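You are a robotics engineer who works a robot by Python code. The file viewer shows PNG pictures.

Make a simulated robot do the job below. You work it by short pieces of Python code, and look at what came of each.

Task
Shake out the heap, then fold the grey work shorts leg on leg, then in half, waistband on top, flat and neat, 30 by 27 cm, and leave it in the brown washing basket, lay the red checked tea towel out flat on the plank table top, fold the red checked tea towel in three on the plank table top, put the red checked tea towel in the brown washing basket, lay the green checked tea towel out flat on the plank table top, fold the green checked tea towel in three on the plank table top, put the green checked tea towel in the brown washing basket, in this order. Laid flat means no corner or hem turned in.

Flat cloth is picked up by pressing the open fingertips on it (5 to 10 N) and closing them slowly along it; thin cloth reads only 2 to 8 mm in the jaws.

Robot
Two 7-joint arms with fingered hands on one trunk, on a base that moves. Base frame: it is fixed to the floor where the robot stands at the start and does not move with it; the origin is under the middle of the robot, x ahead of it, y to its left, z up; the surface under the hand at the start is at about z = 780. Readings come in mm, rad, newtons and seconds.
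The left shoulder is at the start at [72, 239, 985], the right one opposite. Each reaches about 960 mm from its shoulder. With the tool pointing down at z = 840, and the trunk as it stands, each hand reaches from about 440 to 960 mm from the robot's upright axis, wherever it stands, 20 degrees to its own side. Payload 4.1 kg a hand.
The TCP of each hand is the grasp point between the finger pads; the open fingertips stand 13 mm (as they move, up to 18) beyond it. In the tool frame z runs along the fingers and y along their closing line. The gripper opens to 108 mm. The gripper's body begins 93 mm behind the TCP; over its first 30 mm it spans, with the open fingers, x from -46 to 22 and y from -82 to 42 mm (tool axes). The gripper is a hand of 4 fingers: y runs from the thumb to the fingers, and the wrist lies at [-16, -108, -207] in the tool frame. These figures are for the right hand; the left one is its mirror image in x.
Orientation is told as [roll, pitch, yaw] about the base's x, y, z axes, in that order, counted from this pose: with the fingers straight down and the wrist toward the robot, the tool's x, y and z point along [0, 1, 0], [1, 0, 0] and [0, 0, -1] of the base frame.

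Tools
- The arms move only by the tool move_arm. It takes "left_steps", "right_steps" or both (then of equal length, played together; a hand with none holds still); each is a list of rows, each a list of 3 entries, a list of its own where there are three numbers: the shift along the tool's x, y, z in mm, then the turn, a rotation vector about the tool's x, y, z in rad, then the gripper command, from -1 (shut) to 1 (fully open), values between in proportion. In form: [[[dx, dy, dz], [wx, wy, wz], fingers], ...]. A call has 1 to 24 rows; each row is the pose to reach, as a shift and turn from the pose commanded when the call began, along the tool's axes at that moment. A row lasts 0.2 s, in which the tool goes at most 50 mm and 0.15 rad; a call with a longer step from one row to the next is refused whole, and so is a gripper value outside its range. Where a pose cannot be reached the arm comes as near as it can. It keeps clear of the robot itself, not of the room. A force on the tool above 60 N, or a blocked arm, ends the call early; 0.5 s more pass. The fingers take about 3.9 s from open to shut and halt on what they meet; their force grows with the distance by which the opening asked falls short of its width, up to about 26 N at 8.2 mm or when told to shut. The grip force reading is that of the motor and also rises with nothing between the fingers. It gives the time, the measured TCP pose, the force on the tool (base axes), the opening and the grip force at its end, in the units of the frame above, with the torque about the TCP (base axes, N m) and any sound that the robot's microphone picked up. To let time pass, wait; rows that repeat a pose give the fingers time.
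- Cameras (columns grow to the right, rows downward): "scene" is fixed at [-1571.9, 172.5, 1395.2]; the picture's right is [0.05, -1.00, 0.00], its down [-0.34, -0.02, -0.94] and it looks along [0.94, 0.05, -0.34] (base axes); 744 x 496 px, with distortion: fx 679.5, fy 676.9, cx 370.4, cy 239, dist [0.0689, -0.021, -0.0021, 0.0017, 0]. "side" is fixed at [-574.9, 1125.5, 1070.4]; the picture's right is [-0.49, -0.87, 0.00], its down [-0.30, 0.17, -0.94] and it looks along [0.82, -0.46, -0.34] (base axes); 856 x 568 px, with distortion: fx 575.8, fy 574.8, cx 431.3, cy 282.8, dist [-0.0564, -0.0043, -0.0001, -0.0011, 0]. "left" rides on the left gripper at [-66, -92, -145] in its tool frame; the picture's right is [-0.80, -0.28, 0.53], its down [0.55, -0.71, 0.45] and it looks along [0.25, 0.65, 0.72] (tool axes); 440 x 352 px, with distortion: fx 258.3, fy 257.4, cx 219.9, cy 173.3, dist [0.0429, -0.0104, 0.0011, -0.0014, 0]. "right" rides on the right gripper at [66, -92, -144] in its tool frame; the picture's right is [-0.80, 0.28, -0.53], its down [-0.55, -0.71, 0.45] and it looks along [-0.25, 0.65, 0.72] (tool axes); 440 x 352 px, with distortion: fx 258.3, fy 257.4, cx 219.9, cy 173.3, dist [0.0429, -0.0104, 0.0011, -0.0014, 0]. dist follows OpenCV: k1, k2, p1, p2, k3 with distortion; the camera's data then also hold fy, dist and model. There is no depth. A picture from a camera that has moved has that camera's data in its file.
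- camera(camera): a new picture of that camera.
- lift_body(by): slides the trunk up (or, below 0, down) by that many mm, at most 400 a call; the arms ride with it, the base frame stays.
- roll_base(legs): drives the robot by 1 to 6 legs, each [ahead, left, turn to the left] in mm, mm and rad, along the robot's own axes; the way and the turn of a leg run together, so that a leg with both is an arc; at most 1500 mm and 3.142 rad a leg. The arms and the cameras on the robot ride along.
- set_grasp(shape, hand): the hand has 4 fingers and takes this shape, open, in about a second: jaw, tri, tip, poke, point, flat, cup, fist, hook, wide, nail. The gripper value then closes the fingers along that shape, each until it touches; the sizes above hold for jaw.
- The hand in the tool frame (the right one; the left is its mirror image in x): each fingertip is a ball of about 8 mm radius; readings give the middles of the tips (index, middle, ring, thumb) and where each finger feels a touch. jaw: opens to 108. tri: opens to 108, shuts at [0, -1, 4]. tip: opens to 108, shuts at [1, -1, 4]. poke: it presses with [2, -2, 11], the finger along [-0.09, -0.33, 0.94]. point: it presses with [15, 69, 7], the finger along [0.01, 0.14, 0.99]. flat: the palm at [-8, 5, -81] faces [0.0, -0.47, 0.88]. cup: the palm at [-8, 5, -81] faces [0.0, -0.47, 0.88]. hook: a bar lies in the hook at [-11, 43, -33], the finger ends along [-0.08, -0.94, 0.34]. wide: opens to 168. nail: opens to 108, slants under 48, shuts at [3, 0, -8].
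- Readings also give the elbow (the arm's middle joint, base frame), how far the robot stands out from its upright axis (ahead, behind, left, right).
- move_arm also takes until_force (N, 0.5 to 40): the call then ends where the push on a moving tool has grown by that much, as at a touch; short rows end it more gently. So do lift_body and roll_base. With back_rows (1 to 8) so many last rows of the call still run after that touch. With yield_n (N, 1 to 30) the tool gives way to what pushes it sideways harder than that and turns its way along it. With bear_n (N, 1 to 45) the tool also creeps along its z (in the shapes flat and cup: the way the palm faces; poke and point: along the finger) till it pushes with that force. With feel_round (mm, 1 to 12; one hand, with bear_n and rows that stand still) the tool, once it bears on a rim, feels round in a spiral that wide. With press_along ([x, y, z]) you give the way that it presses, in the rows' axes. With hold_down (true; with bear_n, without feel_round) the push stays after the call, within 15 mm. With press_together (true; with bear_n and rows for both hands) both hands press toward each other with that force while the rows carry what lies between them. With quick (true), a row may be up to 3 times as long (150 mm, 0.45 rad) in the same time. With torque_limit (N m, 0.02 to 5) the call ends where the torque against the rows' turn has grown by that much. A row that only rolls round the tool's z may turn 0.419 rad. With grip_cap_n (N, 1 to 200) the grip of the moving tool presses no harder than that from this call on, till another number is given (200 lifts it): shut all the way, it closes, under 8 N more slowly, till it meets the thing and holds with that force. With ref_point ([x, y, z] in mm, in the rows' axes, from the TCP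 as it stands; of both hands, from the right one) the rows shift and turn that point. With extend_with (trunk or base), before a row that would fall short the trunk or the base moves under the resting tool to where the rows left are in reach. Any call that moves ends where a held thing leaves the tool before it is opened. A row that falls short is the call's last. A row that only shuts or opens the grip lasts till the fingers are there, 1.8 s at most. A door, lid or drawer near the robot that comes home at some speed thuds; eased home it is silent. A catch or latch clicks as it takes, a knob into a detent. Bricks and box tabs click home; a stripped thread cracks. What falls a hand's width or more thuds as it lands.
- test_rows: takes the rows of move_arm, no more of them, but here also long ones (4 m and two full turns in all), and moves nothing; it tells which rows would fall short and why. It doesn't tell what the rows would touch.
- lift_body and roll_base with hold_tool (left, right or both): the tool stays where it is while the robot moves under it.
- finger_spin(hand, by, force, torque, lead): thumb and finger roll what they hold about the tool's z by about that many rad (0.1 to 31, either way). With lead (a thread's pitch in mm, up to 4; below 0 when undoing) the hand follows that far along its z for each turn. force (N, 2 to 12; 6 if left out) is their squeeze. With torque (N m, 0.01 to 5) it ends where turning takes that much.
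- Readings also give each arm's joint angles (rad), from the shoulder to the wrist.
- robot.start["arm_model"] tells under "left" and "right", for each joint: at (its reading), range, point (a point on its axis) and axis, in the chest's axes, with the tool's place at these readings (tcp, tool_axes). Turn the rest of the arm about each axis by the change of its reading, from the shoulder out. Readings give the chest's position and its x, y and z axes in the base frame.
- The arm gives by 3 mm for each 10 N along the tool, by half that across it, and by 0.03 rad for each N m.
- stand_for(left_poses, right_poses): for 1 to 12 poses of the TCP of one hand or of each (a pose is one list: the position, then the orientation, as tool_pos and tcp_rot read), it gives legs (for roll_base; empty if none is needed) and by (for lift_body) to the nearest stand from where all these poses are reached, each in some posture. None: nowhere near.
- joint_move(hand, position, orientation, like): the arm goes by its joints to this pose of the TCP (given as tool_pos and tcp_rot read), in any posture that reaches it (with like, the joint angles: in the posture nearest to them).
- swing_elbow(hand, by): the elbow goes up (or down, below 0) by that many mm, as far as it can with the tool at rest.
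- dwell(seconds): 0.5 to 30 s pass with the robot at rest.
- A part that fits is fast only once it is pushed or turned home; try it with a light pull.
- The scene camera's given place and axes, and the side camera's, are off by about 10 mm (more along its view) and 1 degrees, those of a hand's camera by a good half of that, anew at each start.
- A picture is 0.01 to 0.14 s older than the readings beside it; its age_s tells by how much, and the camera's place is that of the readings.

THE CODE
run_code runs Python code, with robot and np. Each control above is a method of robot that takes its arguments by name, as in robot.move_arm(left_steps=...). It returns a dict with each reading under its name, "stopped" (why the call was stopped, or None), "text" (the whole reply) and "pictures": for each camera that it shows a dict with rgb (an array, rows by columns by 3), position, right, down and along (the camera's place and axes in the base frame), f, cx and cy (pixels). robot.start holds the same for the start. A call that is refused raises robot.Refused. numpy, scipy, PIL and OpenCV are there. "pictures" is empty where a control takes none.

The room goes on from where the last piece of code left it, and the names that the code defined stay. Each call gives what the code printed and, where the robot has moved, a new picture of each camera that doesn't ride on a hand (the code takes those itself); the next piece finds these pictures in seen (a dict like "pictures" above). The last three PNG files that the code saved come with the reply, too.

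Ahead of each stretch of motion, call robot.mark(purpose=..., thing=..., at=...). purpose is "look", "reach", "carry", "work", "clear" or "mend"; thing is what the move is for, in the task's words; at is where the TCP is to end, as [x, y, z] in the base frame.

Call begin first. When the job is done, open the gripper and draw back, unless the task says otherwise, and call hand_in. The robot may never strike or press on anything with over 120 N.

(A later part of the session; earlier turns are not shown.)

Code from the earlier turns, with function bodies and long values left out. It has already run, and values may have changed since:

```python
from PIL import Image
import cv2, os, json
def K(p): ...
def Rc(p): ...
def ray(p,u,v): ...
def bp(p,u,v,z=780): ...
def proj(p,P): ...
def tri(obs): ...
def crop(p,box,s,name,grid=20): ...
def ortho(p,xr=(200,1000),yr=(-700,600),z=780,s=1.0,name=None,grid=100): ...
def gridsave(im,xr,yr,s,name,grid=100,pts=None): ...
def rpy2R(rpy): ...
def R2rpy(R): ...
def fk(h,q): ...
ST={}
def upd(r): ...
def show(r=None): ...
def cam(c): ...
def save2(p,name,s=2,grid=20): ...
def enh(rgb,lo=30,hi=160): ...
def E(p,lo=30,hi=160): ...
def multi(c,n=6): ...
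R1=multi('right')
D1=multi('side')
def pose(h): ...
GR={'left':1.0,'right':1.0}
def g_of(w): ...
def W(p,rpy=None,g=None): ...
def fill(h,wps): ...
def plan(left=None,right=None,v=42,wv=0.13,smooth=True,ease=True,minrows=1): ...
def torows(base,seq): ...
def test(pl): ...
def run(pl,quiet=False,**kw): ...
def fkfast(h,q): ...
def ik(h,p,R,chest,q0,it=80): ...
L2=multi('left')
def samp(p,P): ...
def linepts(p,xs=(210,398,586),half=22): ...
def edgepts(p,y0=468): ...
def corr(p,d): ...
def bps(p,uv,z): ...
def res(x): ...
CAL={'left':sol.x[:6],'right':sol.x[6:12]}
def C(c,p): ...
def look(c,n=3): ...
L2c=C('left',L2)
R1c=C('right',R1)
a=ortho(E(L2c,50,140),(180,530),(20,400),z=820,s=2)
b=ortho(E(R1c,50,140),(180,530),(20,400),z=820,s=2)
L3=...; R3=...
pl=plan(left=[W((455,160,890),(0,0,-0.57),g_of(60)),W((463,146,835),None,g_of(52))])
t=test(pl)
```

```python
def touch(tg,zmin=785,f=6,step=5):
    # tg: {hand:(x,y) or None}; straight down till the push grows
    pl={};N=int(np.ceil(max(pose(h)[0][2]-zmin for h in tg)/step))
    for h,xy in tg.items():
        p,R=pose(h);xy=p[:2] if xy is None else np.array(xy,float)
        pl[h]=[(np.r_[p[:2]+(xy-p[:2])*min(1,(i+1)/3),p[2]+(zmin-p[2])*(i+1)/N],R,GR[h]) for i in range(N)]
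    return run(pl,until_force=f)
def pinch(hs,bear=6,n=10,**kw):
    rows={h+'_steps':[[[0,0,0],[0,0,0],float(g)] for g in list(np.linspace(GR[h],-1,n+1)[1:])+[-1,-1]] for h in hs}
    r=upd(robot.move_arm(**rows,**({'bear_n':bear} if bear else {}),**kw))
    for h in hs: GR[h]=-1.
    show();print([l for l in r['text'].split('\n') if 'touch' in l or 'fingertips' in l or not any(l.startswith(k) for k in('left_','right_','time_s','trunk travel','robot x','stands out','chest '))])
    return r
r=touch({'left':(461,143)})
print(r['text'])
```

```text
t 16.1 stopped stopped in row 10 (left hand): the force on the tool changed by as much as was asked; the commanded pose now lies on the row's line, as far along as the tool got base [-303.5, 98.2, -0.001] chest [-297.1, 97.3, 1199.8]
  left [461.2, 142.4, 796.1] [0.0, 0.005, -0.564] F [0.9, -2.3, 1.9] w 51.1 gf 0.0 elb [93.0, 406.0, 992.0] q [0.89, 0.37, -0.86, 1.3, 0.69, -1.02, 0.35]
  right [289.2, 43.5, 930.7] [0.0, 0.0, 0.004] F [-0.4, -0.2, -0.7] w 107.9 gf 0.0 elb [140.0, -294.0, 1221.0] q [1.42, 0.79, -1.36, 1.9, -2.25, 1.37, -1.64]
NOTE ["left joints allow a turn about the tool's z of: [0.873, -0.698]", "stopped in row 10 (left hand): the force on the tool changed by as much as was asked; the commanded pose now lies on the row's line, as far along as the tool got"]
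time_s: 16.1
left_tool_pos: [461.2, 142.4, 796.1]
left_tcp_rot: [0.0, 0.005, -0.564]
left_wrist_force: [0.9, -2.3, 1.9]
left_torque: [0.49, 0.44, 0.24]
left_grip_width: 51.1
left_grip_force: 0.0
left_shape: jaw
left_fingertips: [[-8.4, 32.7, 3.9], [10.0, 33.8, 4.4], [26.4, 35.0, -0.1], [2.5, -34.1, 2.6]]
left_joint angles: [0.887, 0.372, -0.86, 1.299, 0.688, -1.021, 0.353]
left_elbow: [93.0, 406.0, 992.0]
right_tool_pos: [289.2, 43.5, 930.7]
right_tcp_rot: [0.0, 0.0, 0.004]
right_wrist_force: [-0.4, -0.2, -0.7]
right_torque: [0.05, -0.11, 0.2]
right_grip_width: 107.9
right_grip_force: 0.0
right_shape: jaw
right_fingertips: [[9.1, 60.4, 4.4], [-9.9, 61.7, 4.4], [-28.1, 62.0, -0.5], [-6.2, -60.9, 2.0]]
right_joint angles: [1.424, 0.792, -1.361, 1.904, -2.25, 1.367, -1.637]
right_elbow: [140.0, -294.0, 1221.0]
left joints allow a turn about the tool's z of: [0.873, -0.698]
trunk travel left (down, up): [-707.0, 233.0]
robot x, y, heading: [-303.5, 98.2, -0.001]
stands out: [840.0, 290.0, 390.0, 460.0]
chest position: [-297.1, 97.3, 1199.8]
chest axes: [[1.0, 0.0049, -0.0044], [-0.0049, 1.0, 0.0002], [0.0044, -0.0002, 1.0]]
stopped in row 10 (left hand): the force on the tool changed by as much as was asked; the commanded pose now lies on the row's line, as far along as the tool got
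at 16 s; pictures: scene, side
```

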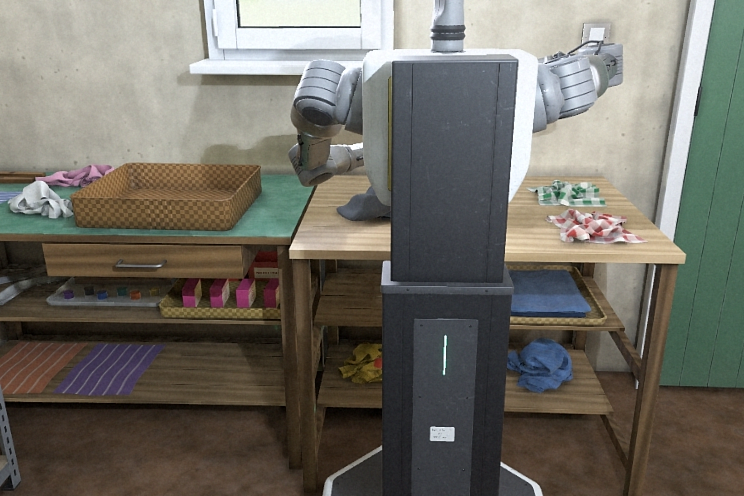

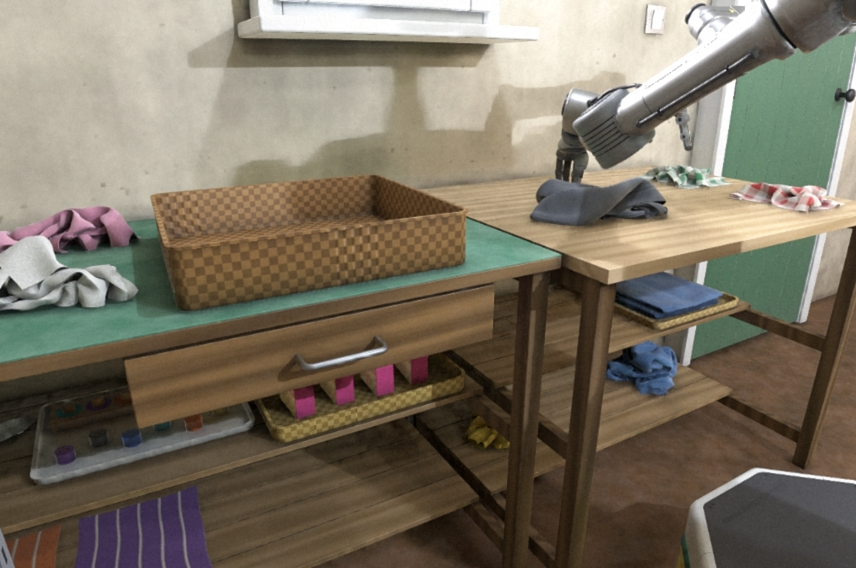

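```python
def pinch(hs,bear=6,n=10,pre=3,**kw):
    rows={h+'_steps':[[[0,0,0],[0,0,0],float(g)] for g in [GR[h]]*pre+list(np.linspace(GR[h],-1,n+1)[1:])+[-1]] for h in hs}
    r=upd(robot.move_arm(**rows,**({'bear_n':bear} if bear else {}),**kw))
    for h in hs: GR[h]=-1.
    show();print([l for l in r['text'].split('\n') if 'touch' in l or 'fingertips' in l or not any(l.startswith(k) for k in('left_','right_','time_s','trunk travel','robot x','stands out','chest '))])
    return r
robot.mark(purpose='reach',thing='grey work shorts',at=[461,143,795])
r=pinch(['left'])
L5=look('left');R5=look('right')
crop(E(L5,10,160),(120,100,380,352),4,'a.png');crop(E(R5,20,200),(40,0,260,200),4,'b.png')
```

```text
t 21.8 stopped None base [-303.5, 98.2, -0.001] chest [-297.4, 97.1, 1199.9]
  left [460.9, 142.0, 792.3] [0.0, 0.002, -0.564] F [0.3, -1.7, 5.9] w 6.9 gf 26.3 elb [92.0, 406.0, 990.0] q [0.88, 0.37, -0.86, 1.29, 0.68, -1.01, 0.35]
  right [289.2, 43.3, 930.8] [0.0, 0.0, 0.004] F [-0.4, 0.1, -1.4] w 107.9 gf 0.1 elb [140.0, -294.0, 1221.0] q [1.42, 0.79, -1.36, 1.9, -2.25, 1.37, -1.64]
['left_fingertips: [[-8.1, 10.6, 3.3], [10.5, 8.8, 3.1], [26.7, 7.0, 0.4], [-2.9, 1.5, -2.0]]', 'right_fingertips: [[9.1, 60.4, 4.4], [-9.9, 61.7, 4.4], [-28.1, 62.0, -0.5], [-6.2, -60.9, 2.0]]', "left joints allow a turn about the tool's z of: [0.873, -0.698]"]
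at 22 s; pictures: scene, side, a.png, b.png
```

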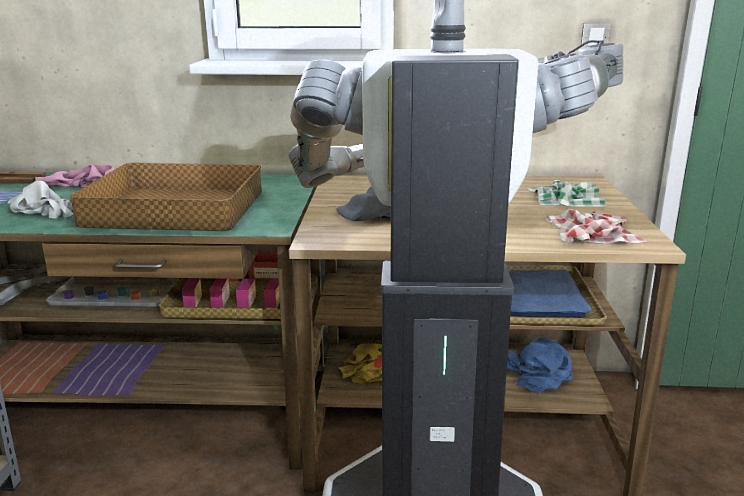

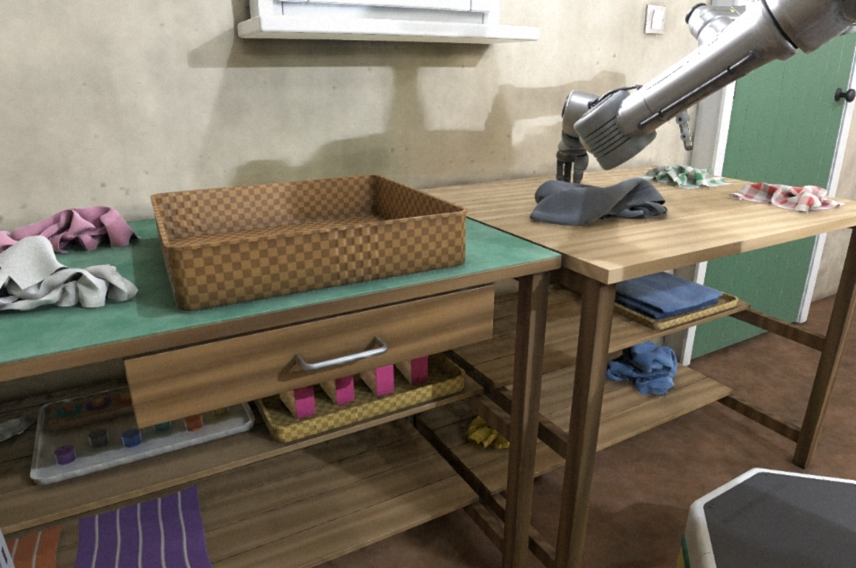

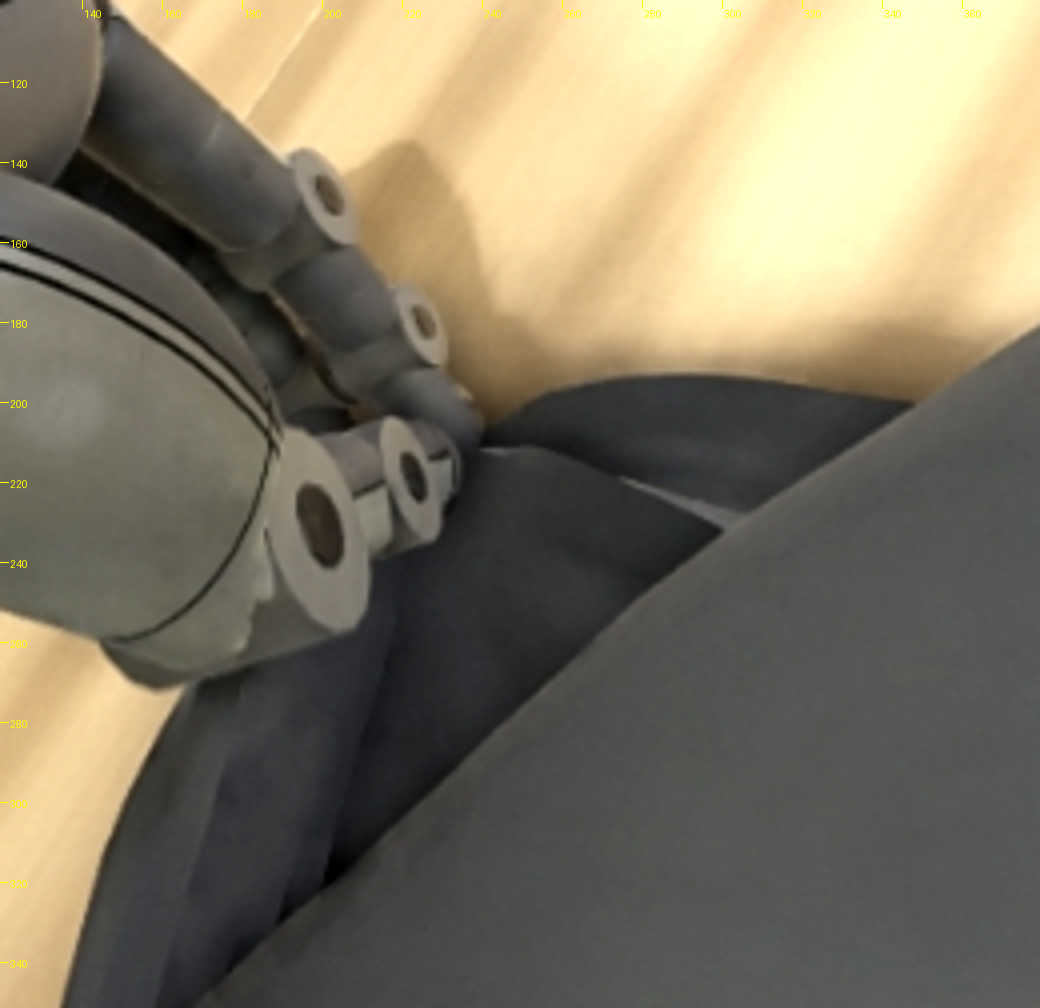

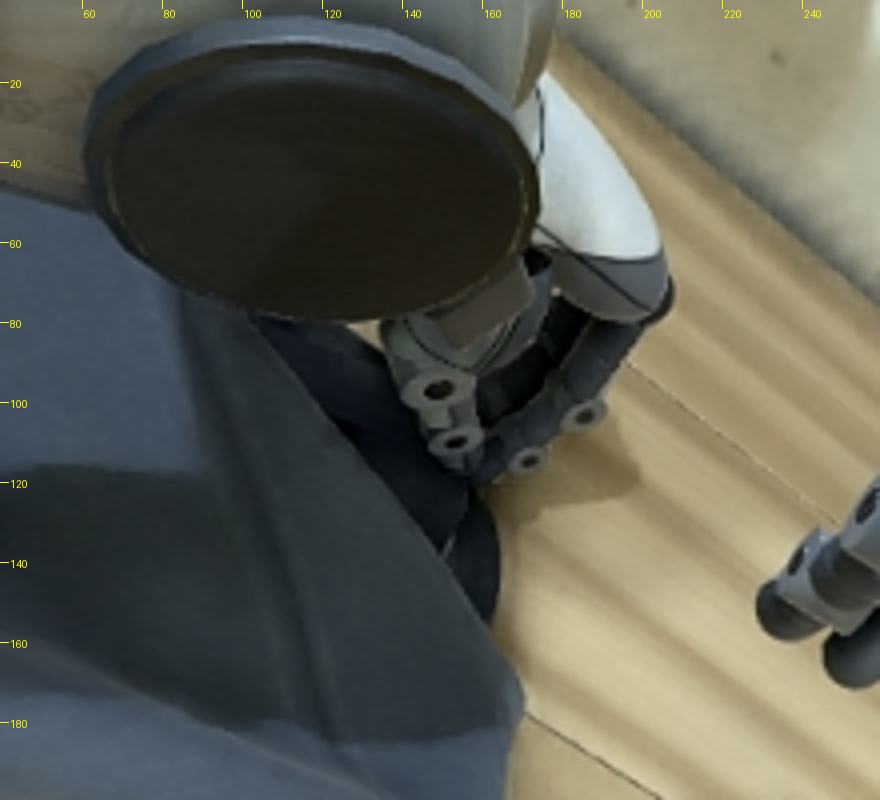

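```python
robot.mark(purpose='work',thing='grey work shorts',at=[330,280,1520])
pl=plan(left=[W((455,150,860),(0,0,-0.56)),W((410,220,1080),(0,-0.2,-0.5)),W((330,280,1520),(0,-0.8,-0.4))],
        right=[W((250,-10,960),(0,-0.1,0.1)),W((180,-130,1040),(0,-0.55,0.6)),W((130,-160,1090),(0,-1.0,1.1))])
t=test(pl)
if 'every row is in reach' in t['text']:
    run(pl)
    L6=look('left');R6=look('right')
    save2(L6,'a.png',2);save2(R6,'b.png',2)
```

```text
TEST 20 rows: every row is in reach
left fingertips at the last pose, as now bent (base frame): [[335.0, 271.0, 1521.0], [342.0, 289.0, 1522.0], [344.0, 306.0, 1522.0], [330.0, 280.0, 1520.0]]
right fingertips at the last pose, as now bent (base frame): [[138.0, -123.0, 1139.0], [155.0, -131.0, 1140.0], [170.0, -142.0, 1142.0], [122.0, -190.0, 1038.0]]
t 23.1 stopped stopped in row 4 (left hand): the held thing left the tool; the commanded pose is now the measured one base [-303.5, 98.2, -0.001] chest [-299.1, 96.1, 1199.9]
  left [445.2, 165.9, 905.6] [0.005, -0.044, -0.553] F [0.6, -2.2, -0.7] w 0.0 gf 25.6 elb [96.0, 452.0, 1019.0] q [0.91, 0.5, -0.76, 1.58, 0.73, -1.21, 0.42]
  right [233.9, -35.2, 977.3] [0.021, -0.199, 0.202] F [2.9, 1.2, -0.4] w 107.9 gf 0.1 elb [65.0, -402.0, 1257.0] q [1.4, 1.15, -1.34, 2.31, -2.41, 1.22, -1.66]
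NOTE ["left joints allow a turn about the tool's z of: [1.396, -2.269]", "right joints allow a turn about the tool's z of: [5.236, -0.698]", 'stopped in row 4 (left hand): the held thing left the tool; the commanded pose is now the measured one']
at 23 s; pictures: scene, side, a.png, b.png
```

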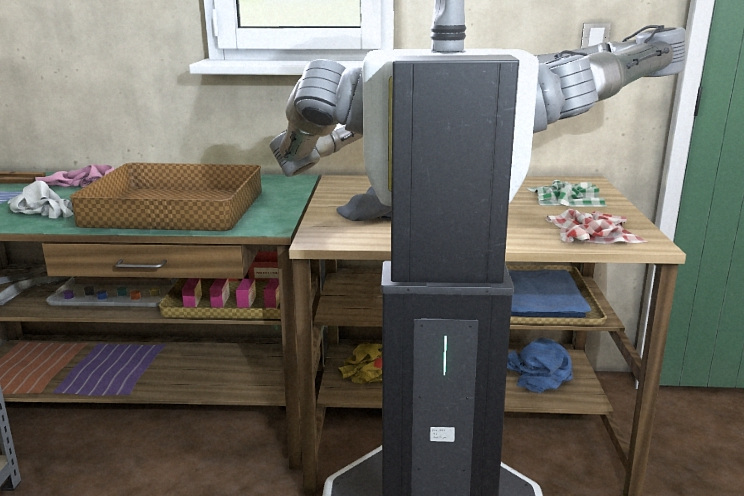

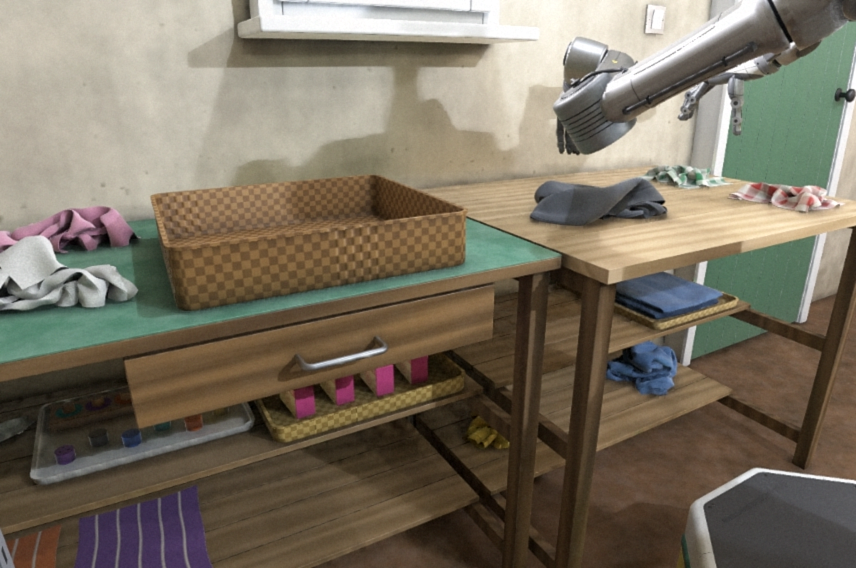

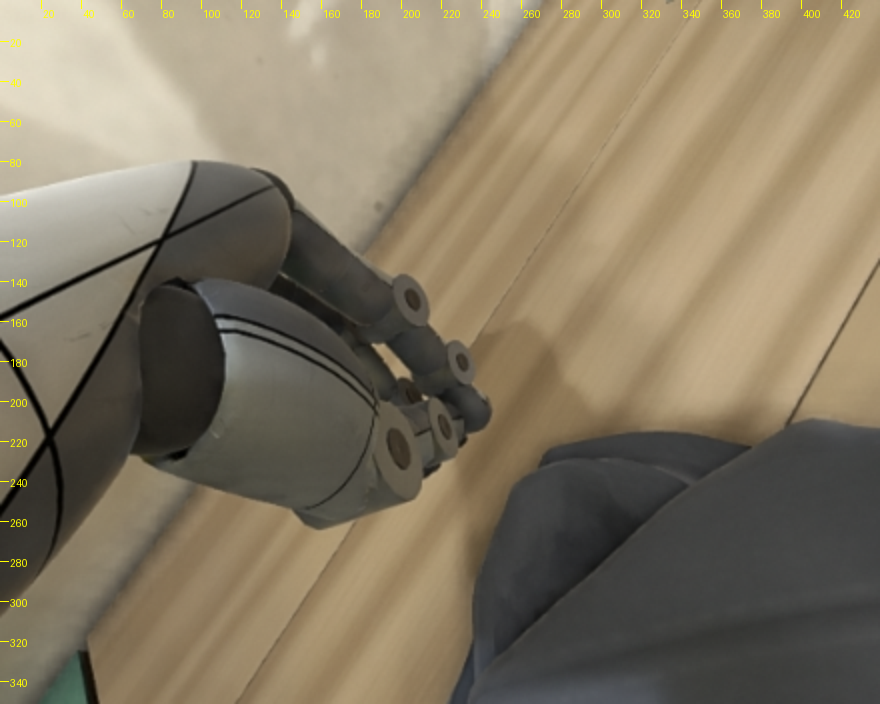

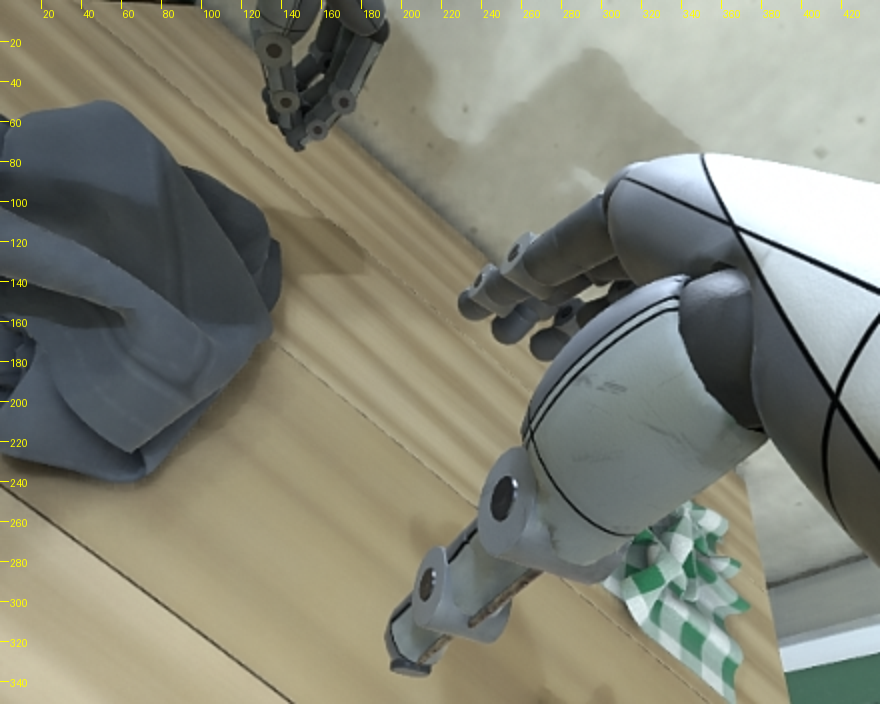

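```python
print(ST['left_fingertips'])
def side2(ps,xr,yr,z,s,name,grid=50,lo=20,hi=170,pts=None):
    ims=[]
    for p in ps:
        gridsave(ortho(E(p,lo,hi),xr,yr,z=z,s=s),xr,yr,s,'/tmp/t.png',grid,pts);ims.append(np.array(Image.open('/tmp/t.png')))
    Image.fromarray(np.hstack(ims)).save(name)
side2([L6,R6],(330,530),(50,280),800,3,'a.png',lo=20,hi=140)
crop(E(R6,30,140),(0,30,170,250),5,'b.png')
print(tri([(L6,268,233),(R6,133,118)]))
```

```text
[[-13.7, 8.2, 3.8], [10.6, 1.2, 1.0], [28.0, 4.7, 0.2], [-4.0, 6.0, -1.7]]
(array([479.67484528, 149.92055048, 787.5869433 ]), [0.3004450940218278, 0.3004450940217456])
at 23 s; pictures: t.png, a.png, b.png
```

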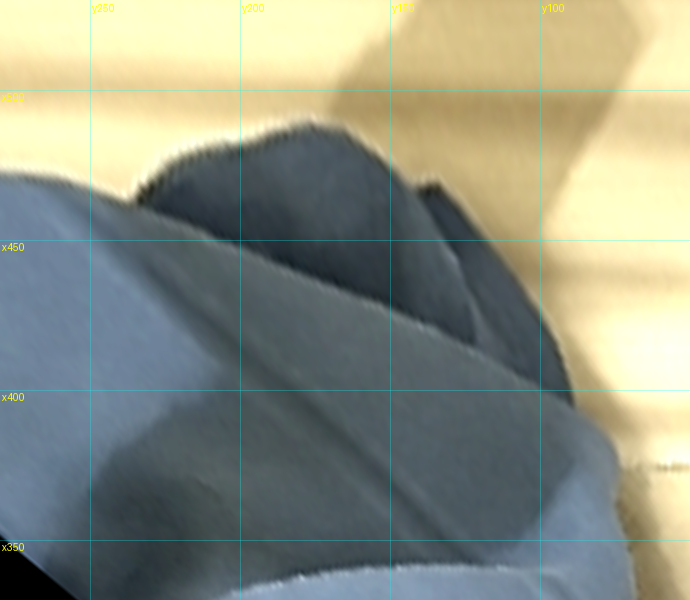

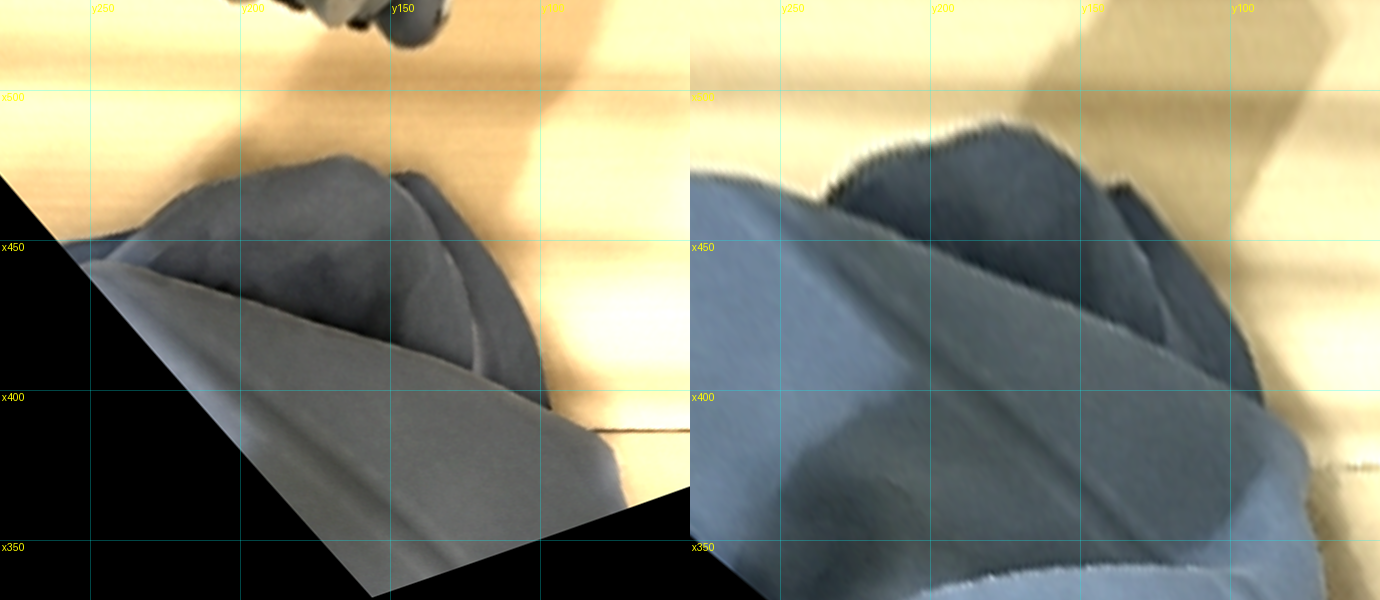

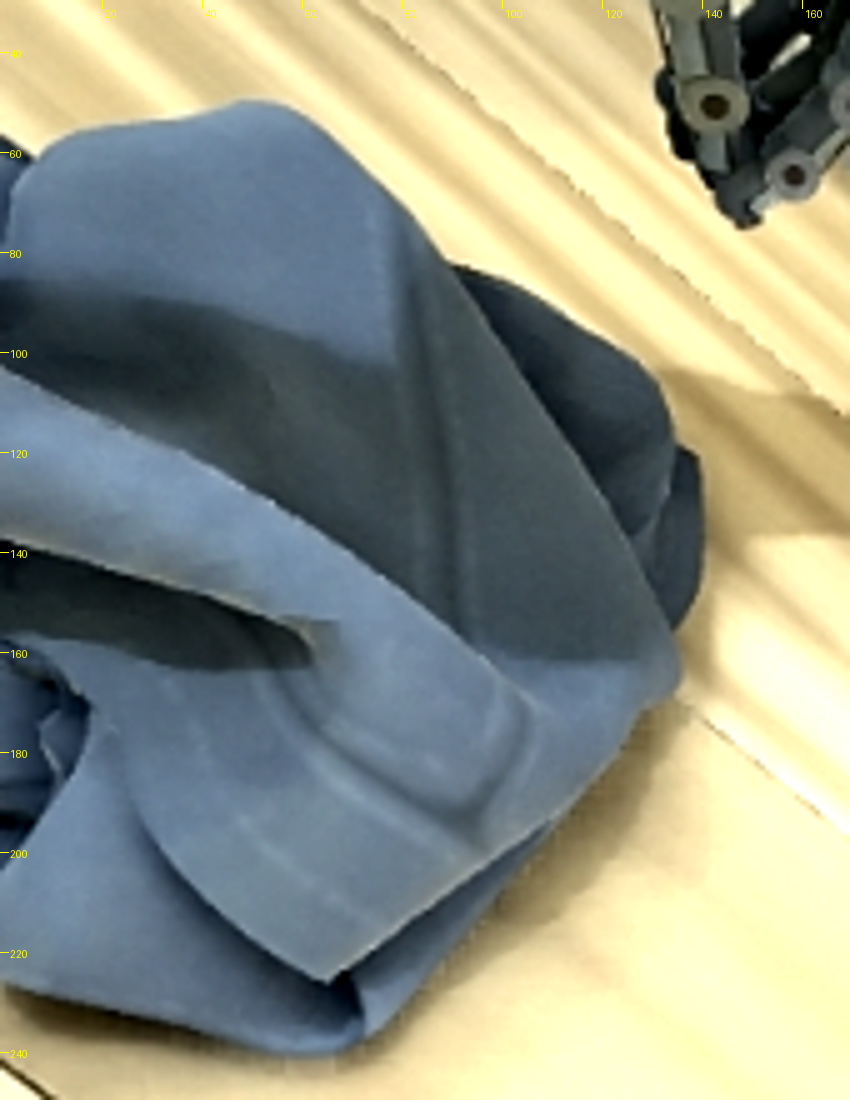

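```python
print('corner',tri([(L2c,431,57),(R1c,154,306),(R3,114,291),(R6,65,225.5)]))
print('notch',tri([(R1c,150,265),(R3,98,219),(R6,62,157)]),tri([(L2c,383,54),(R3,98,219)]))
print('junction',tri([(R1c,170,280),(R3,138,248),(R6,95,193),(L2c,402,44)]))
print('ridge top',tri([(D1,643,180),(R3,115,215)]))
print('far corner',tri([(R3,169,173),(R6,135,165),(R1c,184,222)]))
side2([R3,R6],(190,420),(20,250),835,3,'a.png',lo=30,hi=150)
```

```text
corner (array([240.68049835,  69.42845374, 806.59967572]), [1.151697684754663, 1.0673396991925521, 0.8951246273618227, 2.9338113498567955])
notch (array([269.90401591, 114.11682721, 858.95048831]), [0.4087265374047427, 1.1976676000547455, 0.8036691478172227]) (array([271.30904158, 115.31754521, 855.84562268]), [1.0234333378175917, 1.023433337817558])
junction (array([274.23646421,  71.70330744, 831.57510935]), [1.2811103495890976, 1.564807163445008, 4.752839195230352, 2.765709457927714])
ridge top (array([282.01369409, 107.96914064, 856.29101434]), [3.05626709397602, 3.056267093975999])
far corner (array([383.75830044,  78.19047639, 796.77261461]), [1.4383618284326811, 0.7604694686812216, 1.3114881817315134])
at 23 s; pictures: t.png, a.png
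```

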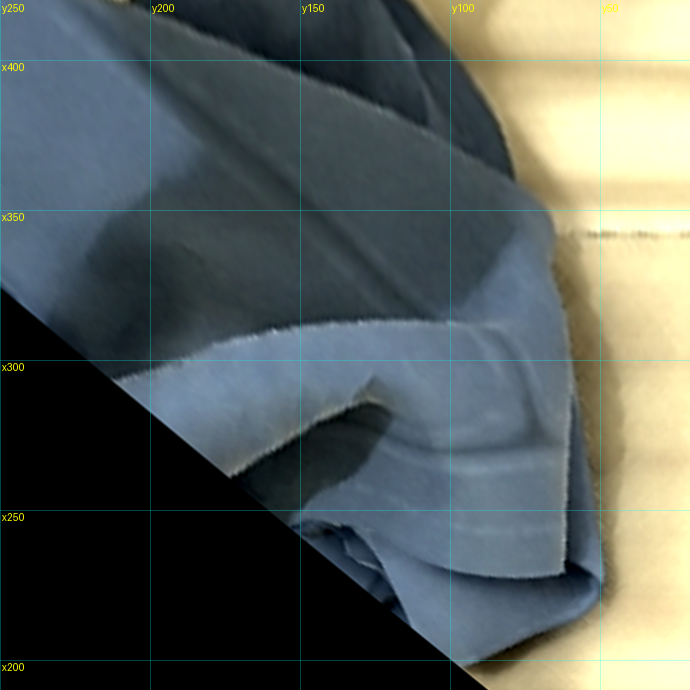

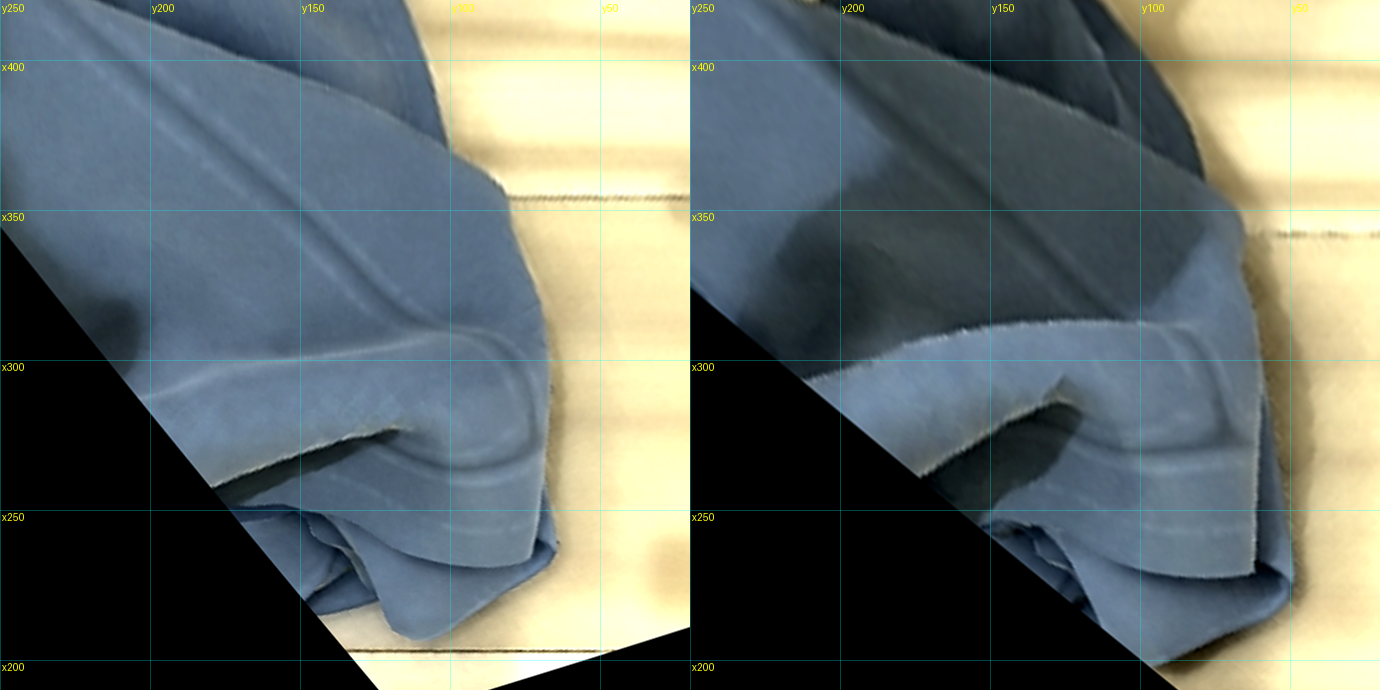

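```python
robot.mark(purpose='mend',thing='grey work shorts',at=[288,102,820])
pl=plan(left=[W((420,260,960),(0,-0.1,-0.5),0.0),W((330,400,1020),(0,-0.2,-0.6),0.6),W((300,440,1040),(0,-0.2,-0.6),1.0)],
        right=[W((265,50,940),(0,-0.05,0.05),g_of(75)),W((288,102,890),(0,0,0),g_of(66)),W((288,102,820),(0,0,0),g_of(66))],v=35)
t=test(pl)
if 'every row is in reach' in t['text']:
    run(pl)
    L7=look('left');R7=look('right')
    save2(L7,'a.png',2);save2(E(R7,10,180),'b.png',2)
```

```text
TEST 12 rows: every row is in reach
left fingertips at the last pose, as now bent (base frame): [[301.0, 425.0, 1036.0], [308.0, 449.0, 1038.0], [320.0, 461.0, 1039.0], [304.0, 435.0, 1042.0]]
right fingertips at the last pose, as now bent (base frame): [[350.0, 112.0, 815.0], [351.0, 93.0, 815.0], [351.0, 75.0, 819.0], [228.0, 96.0, 817.0]]
t 26.8 stopped None base [-303.5, 98.2, -0.001] chest [-297.7, 99.4, 1199.9]
  left [301.0, 440.9, 1038.5] [0.002, -0.199, -0.6] F [1.3, -2.7, 0.2] w 103.4 gf 0.2 elb [-97.0, 681.0, 1090.0] q [0.43, 1.19, -0.16, 2.15, 1.28, -1.13, 0.19]
  right [289.4, 103.7, 819.6] [-0.005, -0.002, 0.005] F [0.7, 1.6, 1.8] w 67.5 gf 0.0 elb [156.0, -226.0, 1143.0] q [1.3, 0.56, -1.45, 1.72, -2.45, 1.33, -1.55]
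NOTE ["left joints allow a turn about the tool's z of: [3.316, -2.443]", "right joints allow a turn about the tool's z of: [5.585, -0.873]"]
at 27 s; pictures: scene, side, a.png, b.png
```

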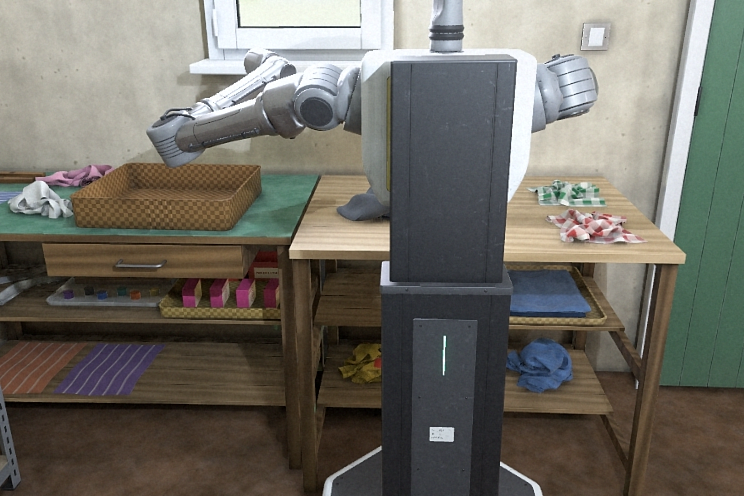

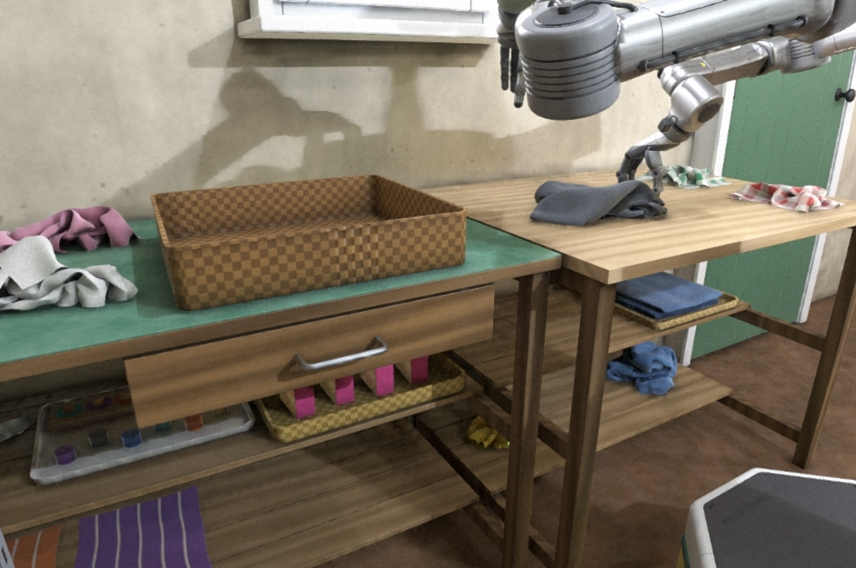

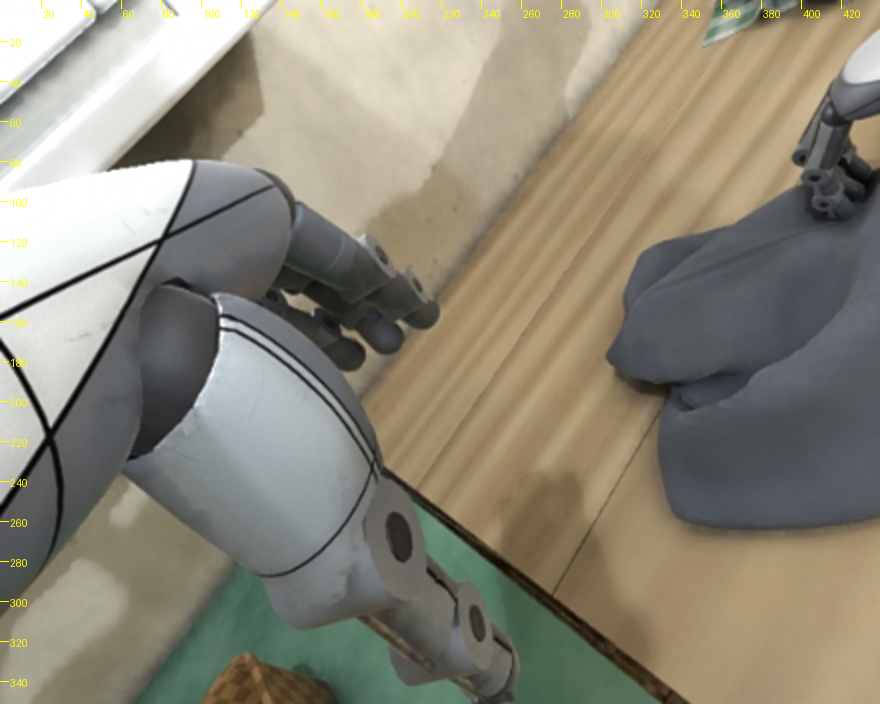

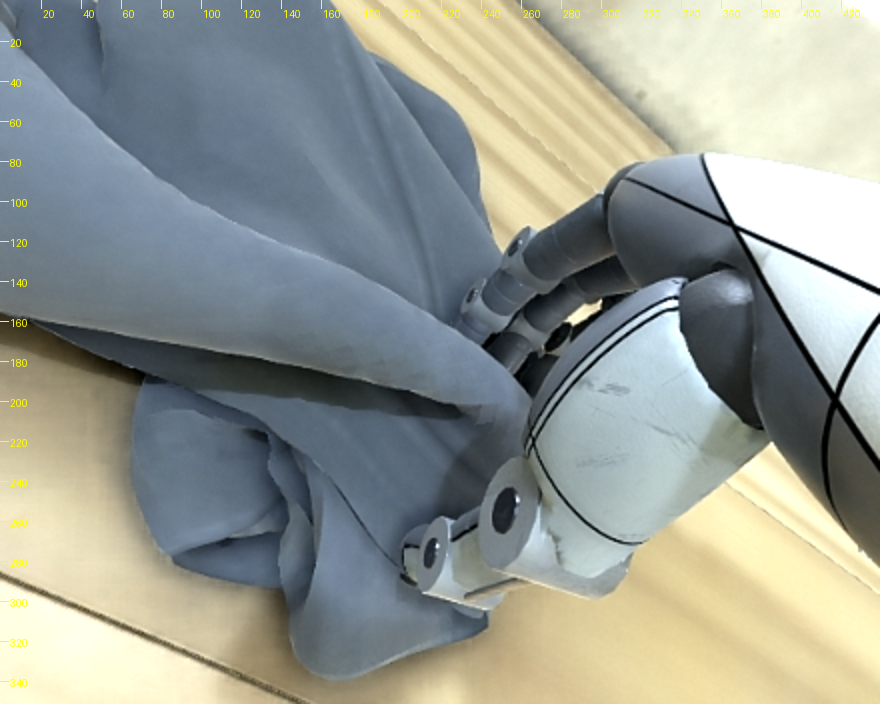

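```python
r=pinch(['right'],bear=None,n=8,pre=0)
R8=look('right');save2(E(R8,10,180),'b.png',2)
```

```text
t 29.6 stopped None base [-303.5, 98.2, -0.001] chest [-297.6, 99.4, 1199.9]
  left [301.1, 441.0, 1038.4] [0.002, -0.199, -0.6] F [1.3, -2.7, 0.2] w 103.5 gf 0.0 elb [-97.0, 681.0, 1090.0] q [0.43, 1.19, -0.16, 2.15, 1.28, -1.13, 0.19]
  right [289.5, 103.9, 819.6] [-0.005, -0.002, 0.005] F [1.3, 1.8, 1.8] w 10.9 gf 26.2 elb [156.0, -226.0, 1143.0] q [1.3, 0.56, -1.45, 1.72, -2.45, 1.33, -1.55]
['left_fingertips: [[-9.5, 60.3, 3.2], [9.6, 62.5, 4.3], [27.3, 61.2, 0.6], [7.1, -61.5, 1.6]]', 'right_fingertips: [[6.8, 12.1, 4.6], [-10.2, 10.7, 3.3], [-26.5, 8.7, 0.0], [1.6, -3.5, -0.9]]', "right joints allow a turn about the tool's z of: [5.585, -0.873]"]
at 30 s; pictures: scene, side, b.png
```

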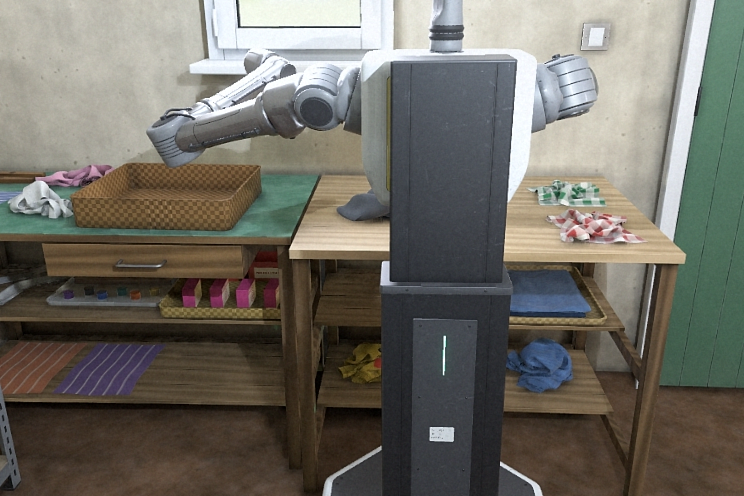

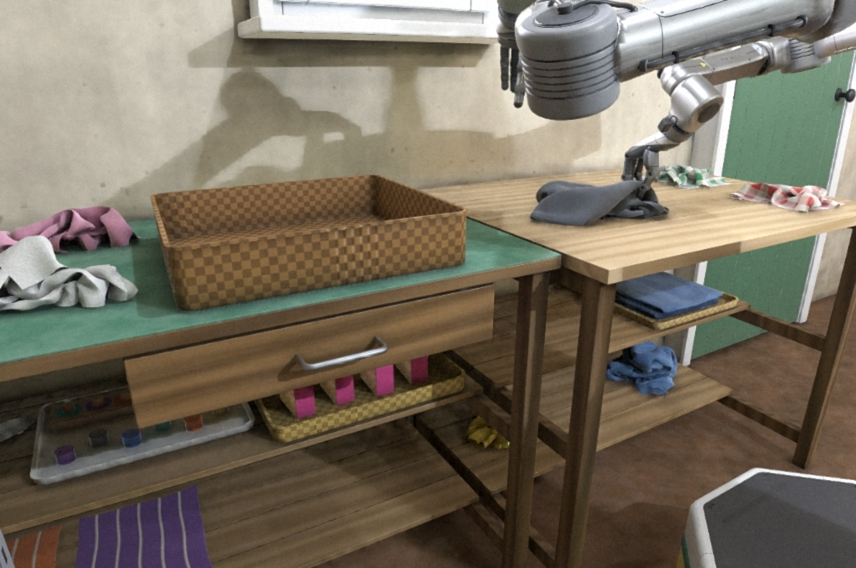

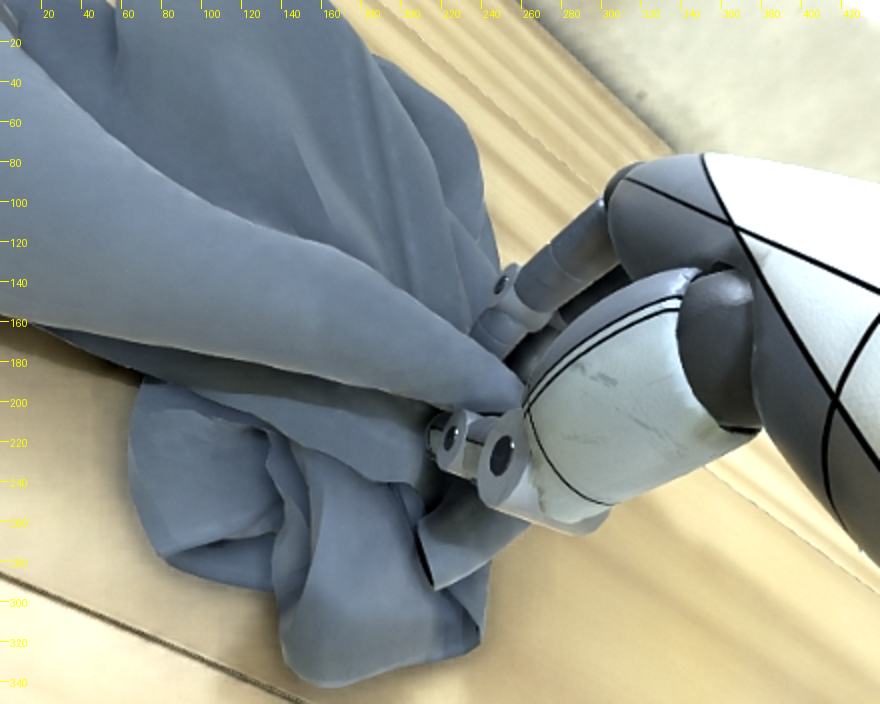

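```python
robot.mark(purpose='work',thing='grey work shorts',at=[330,120,1540])
pl=plan(right=[W((290,115,900),(0,0,0)),W((310,140,1120),(0,-0.2,0.1)),W((330,120,1540),(0,-0.7,0.3))],
        left=[W((280,460,1050),(0,-0.3,-0.65)),W((230,510,1070),(0,-0.6,-0.85)),W((160,560,1110),(0,-1.0,-1.15))],v=36)
t=test(pl)
if 'every row is in reach' in t['text']:
    run(pl)
    L9=look('left');R9=look('right')
    save2(L9,'a.png',2);save2(R9,'b.png',2)
```

```text
TEST 22 rows: every row is in reach
left fingertips at the last pose, as now bent (base frame): [[167.0, 524.0, 1159.0], [185.0, 531.0, 1160.0], [200.0, 541.0, 1162.0], [154.0, 592.0, 1057.0]]
right fingertips at the last pose, as now bent (base frame): [[340.0, 129.0, 1544.0], [344.0, 110.0, 1544.0], [345.0, 93.0, 1544.0], [327.0, 118.0, 1537.0]]
t 35.7 stopped None base [-303.5, 98.2, -0.001] chest [-298.4, 99.7, 1200.4]
  left [160.4, 560.7, 1109.5] [-0.003, -1.002, -1.147] F [1.3, -2.5, 2.8] w 103.5 gf 0.0 elb [-204.0, 652.0, 983.0] q [0.02, 0.91, 0.74, 1.76, 2.43, -1.46, -0.87]
  right [331.0, 117.2, 1539.7] [0.0, -0.695, 0.293] F [2.5, 1.5, -4.3] w 0.0 gf 25.9 elb [68.0, -248.0, 1468.0] q [2.11, 0.86, -0.93, 1.4, -2.01, 1.32, -2.32]
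NOTE ["left joints allow a turn about the tool's z of: [2.094, -4.363]", "right joints allow a turn about the tool's z of: [1.92, -0.524]"]
at 36 s; pictures: scene, side, a.png, b.png
```

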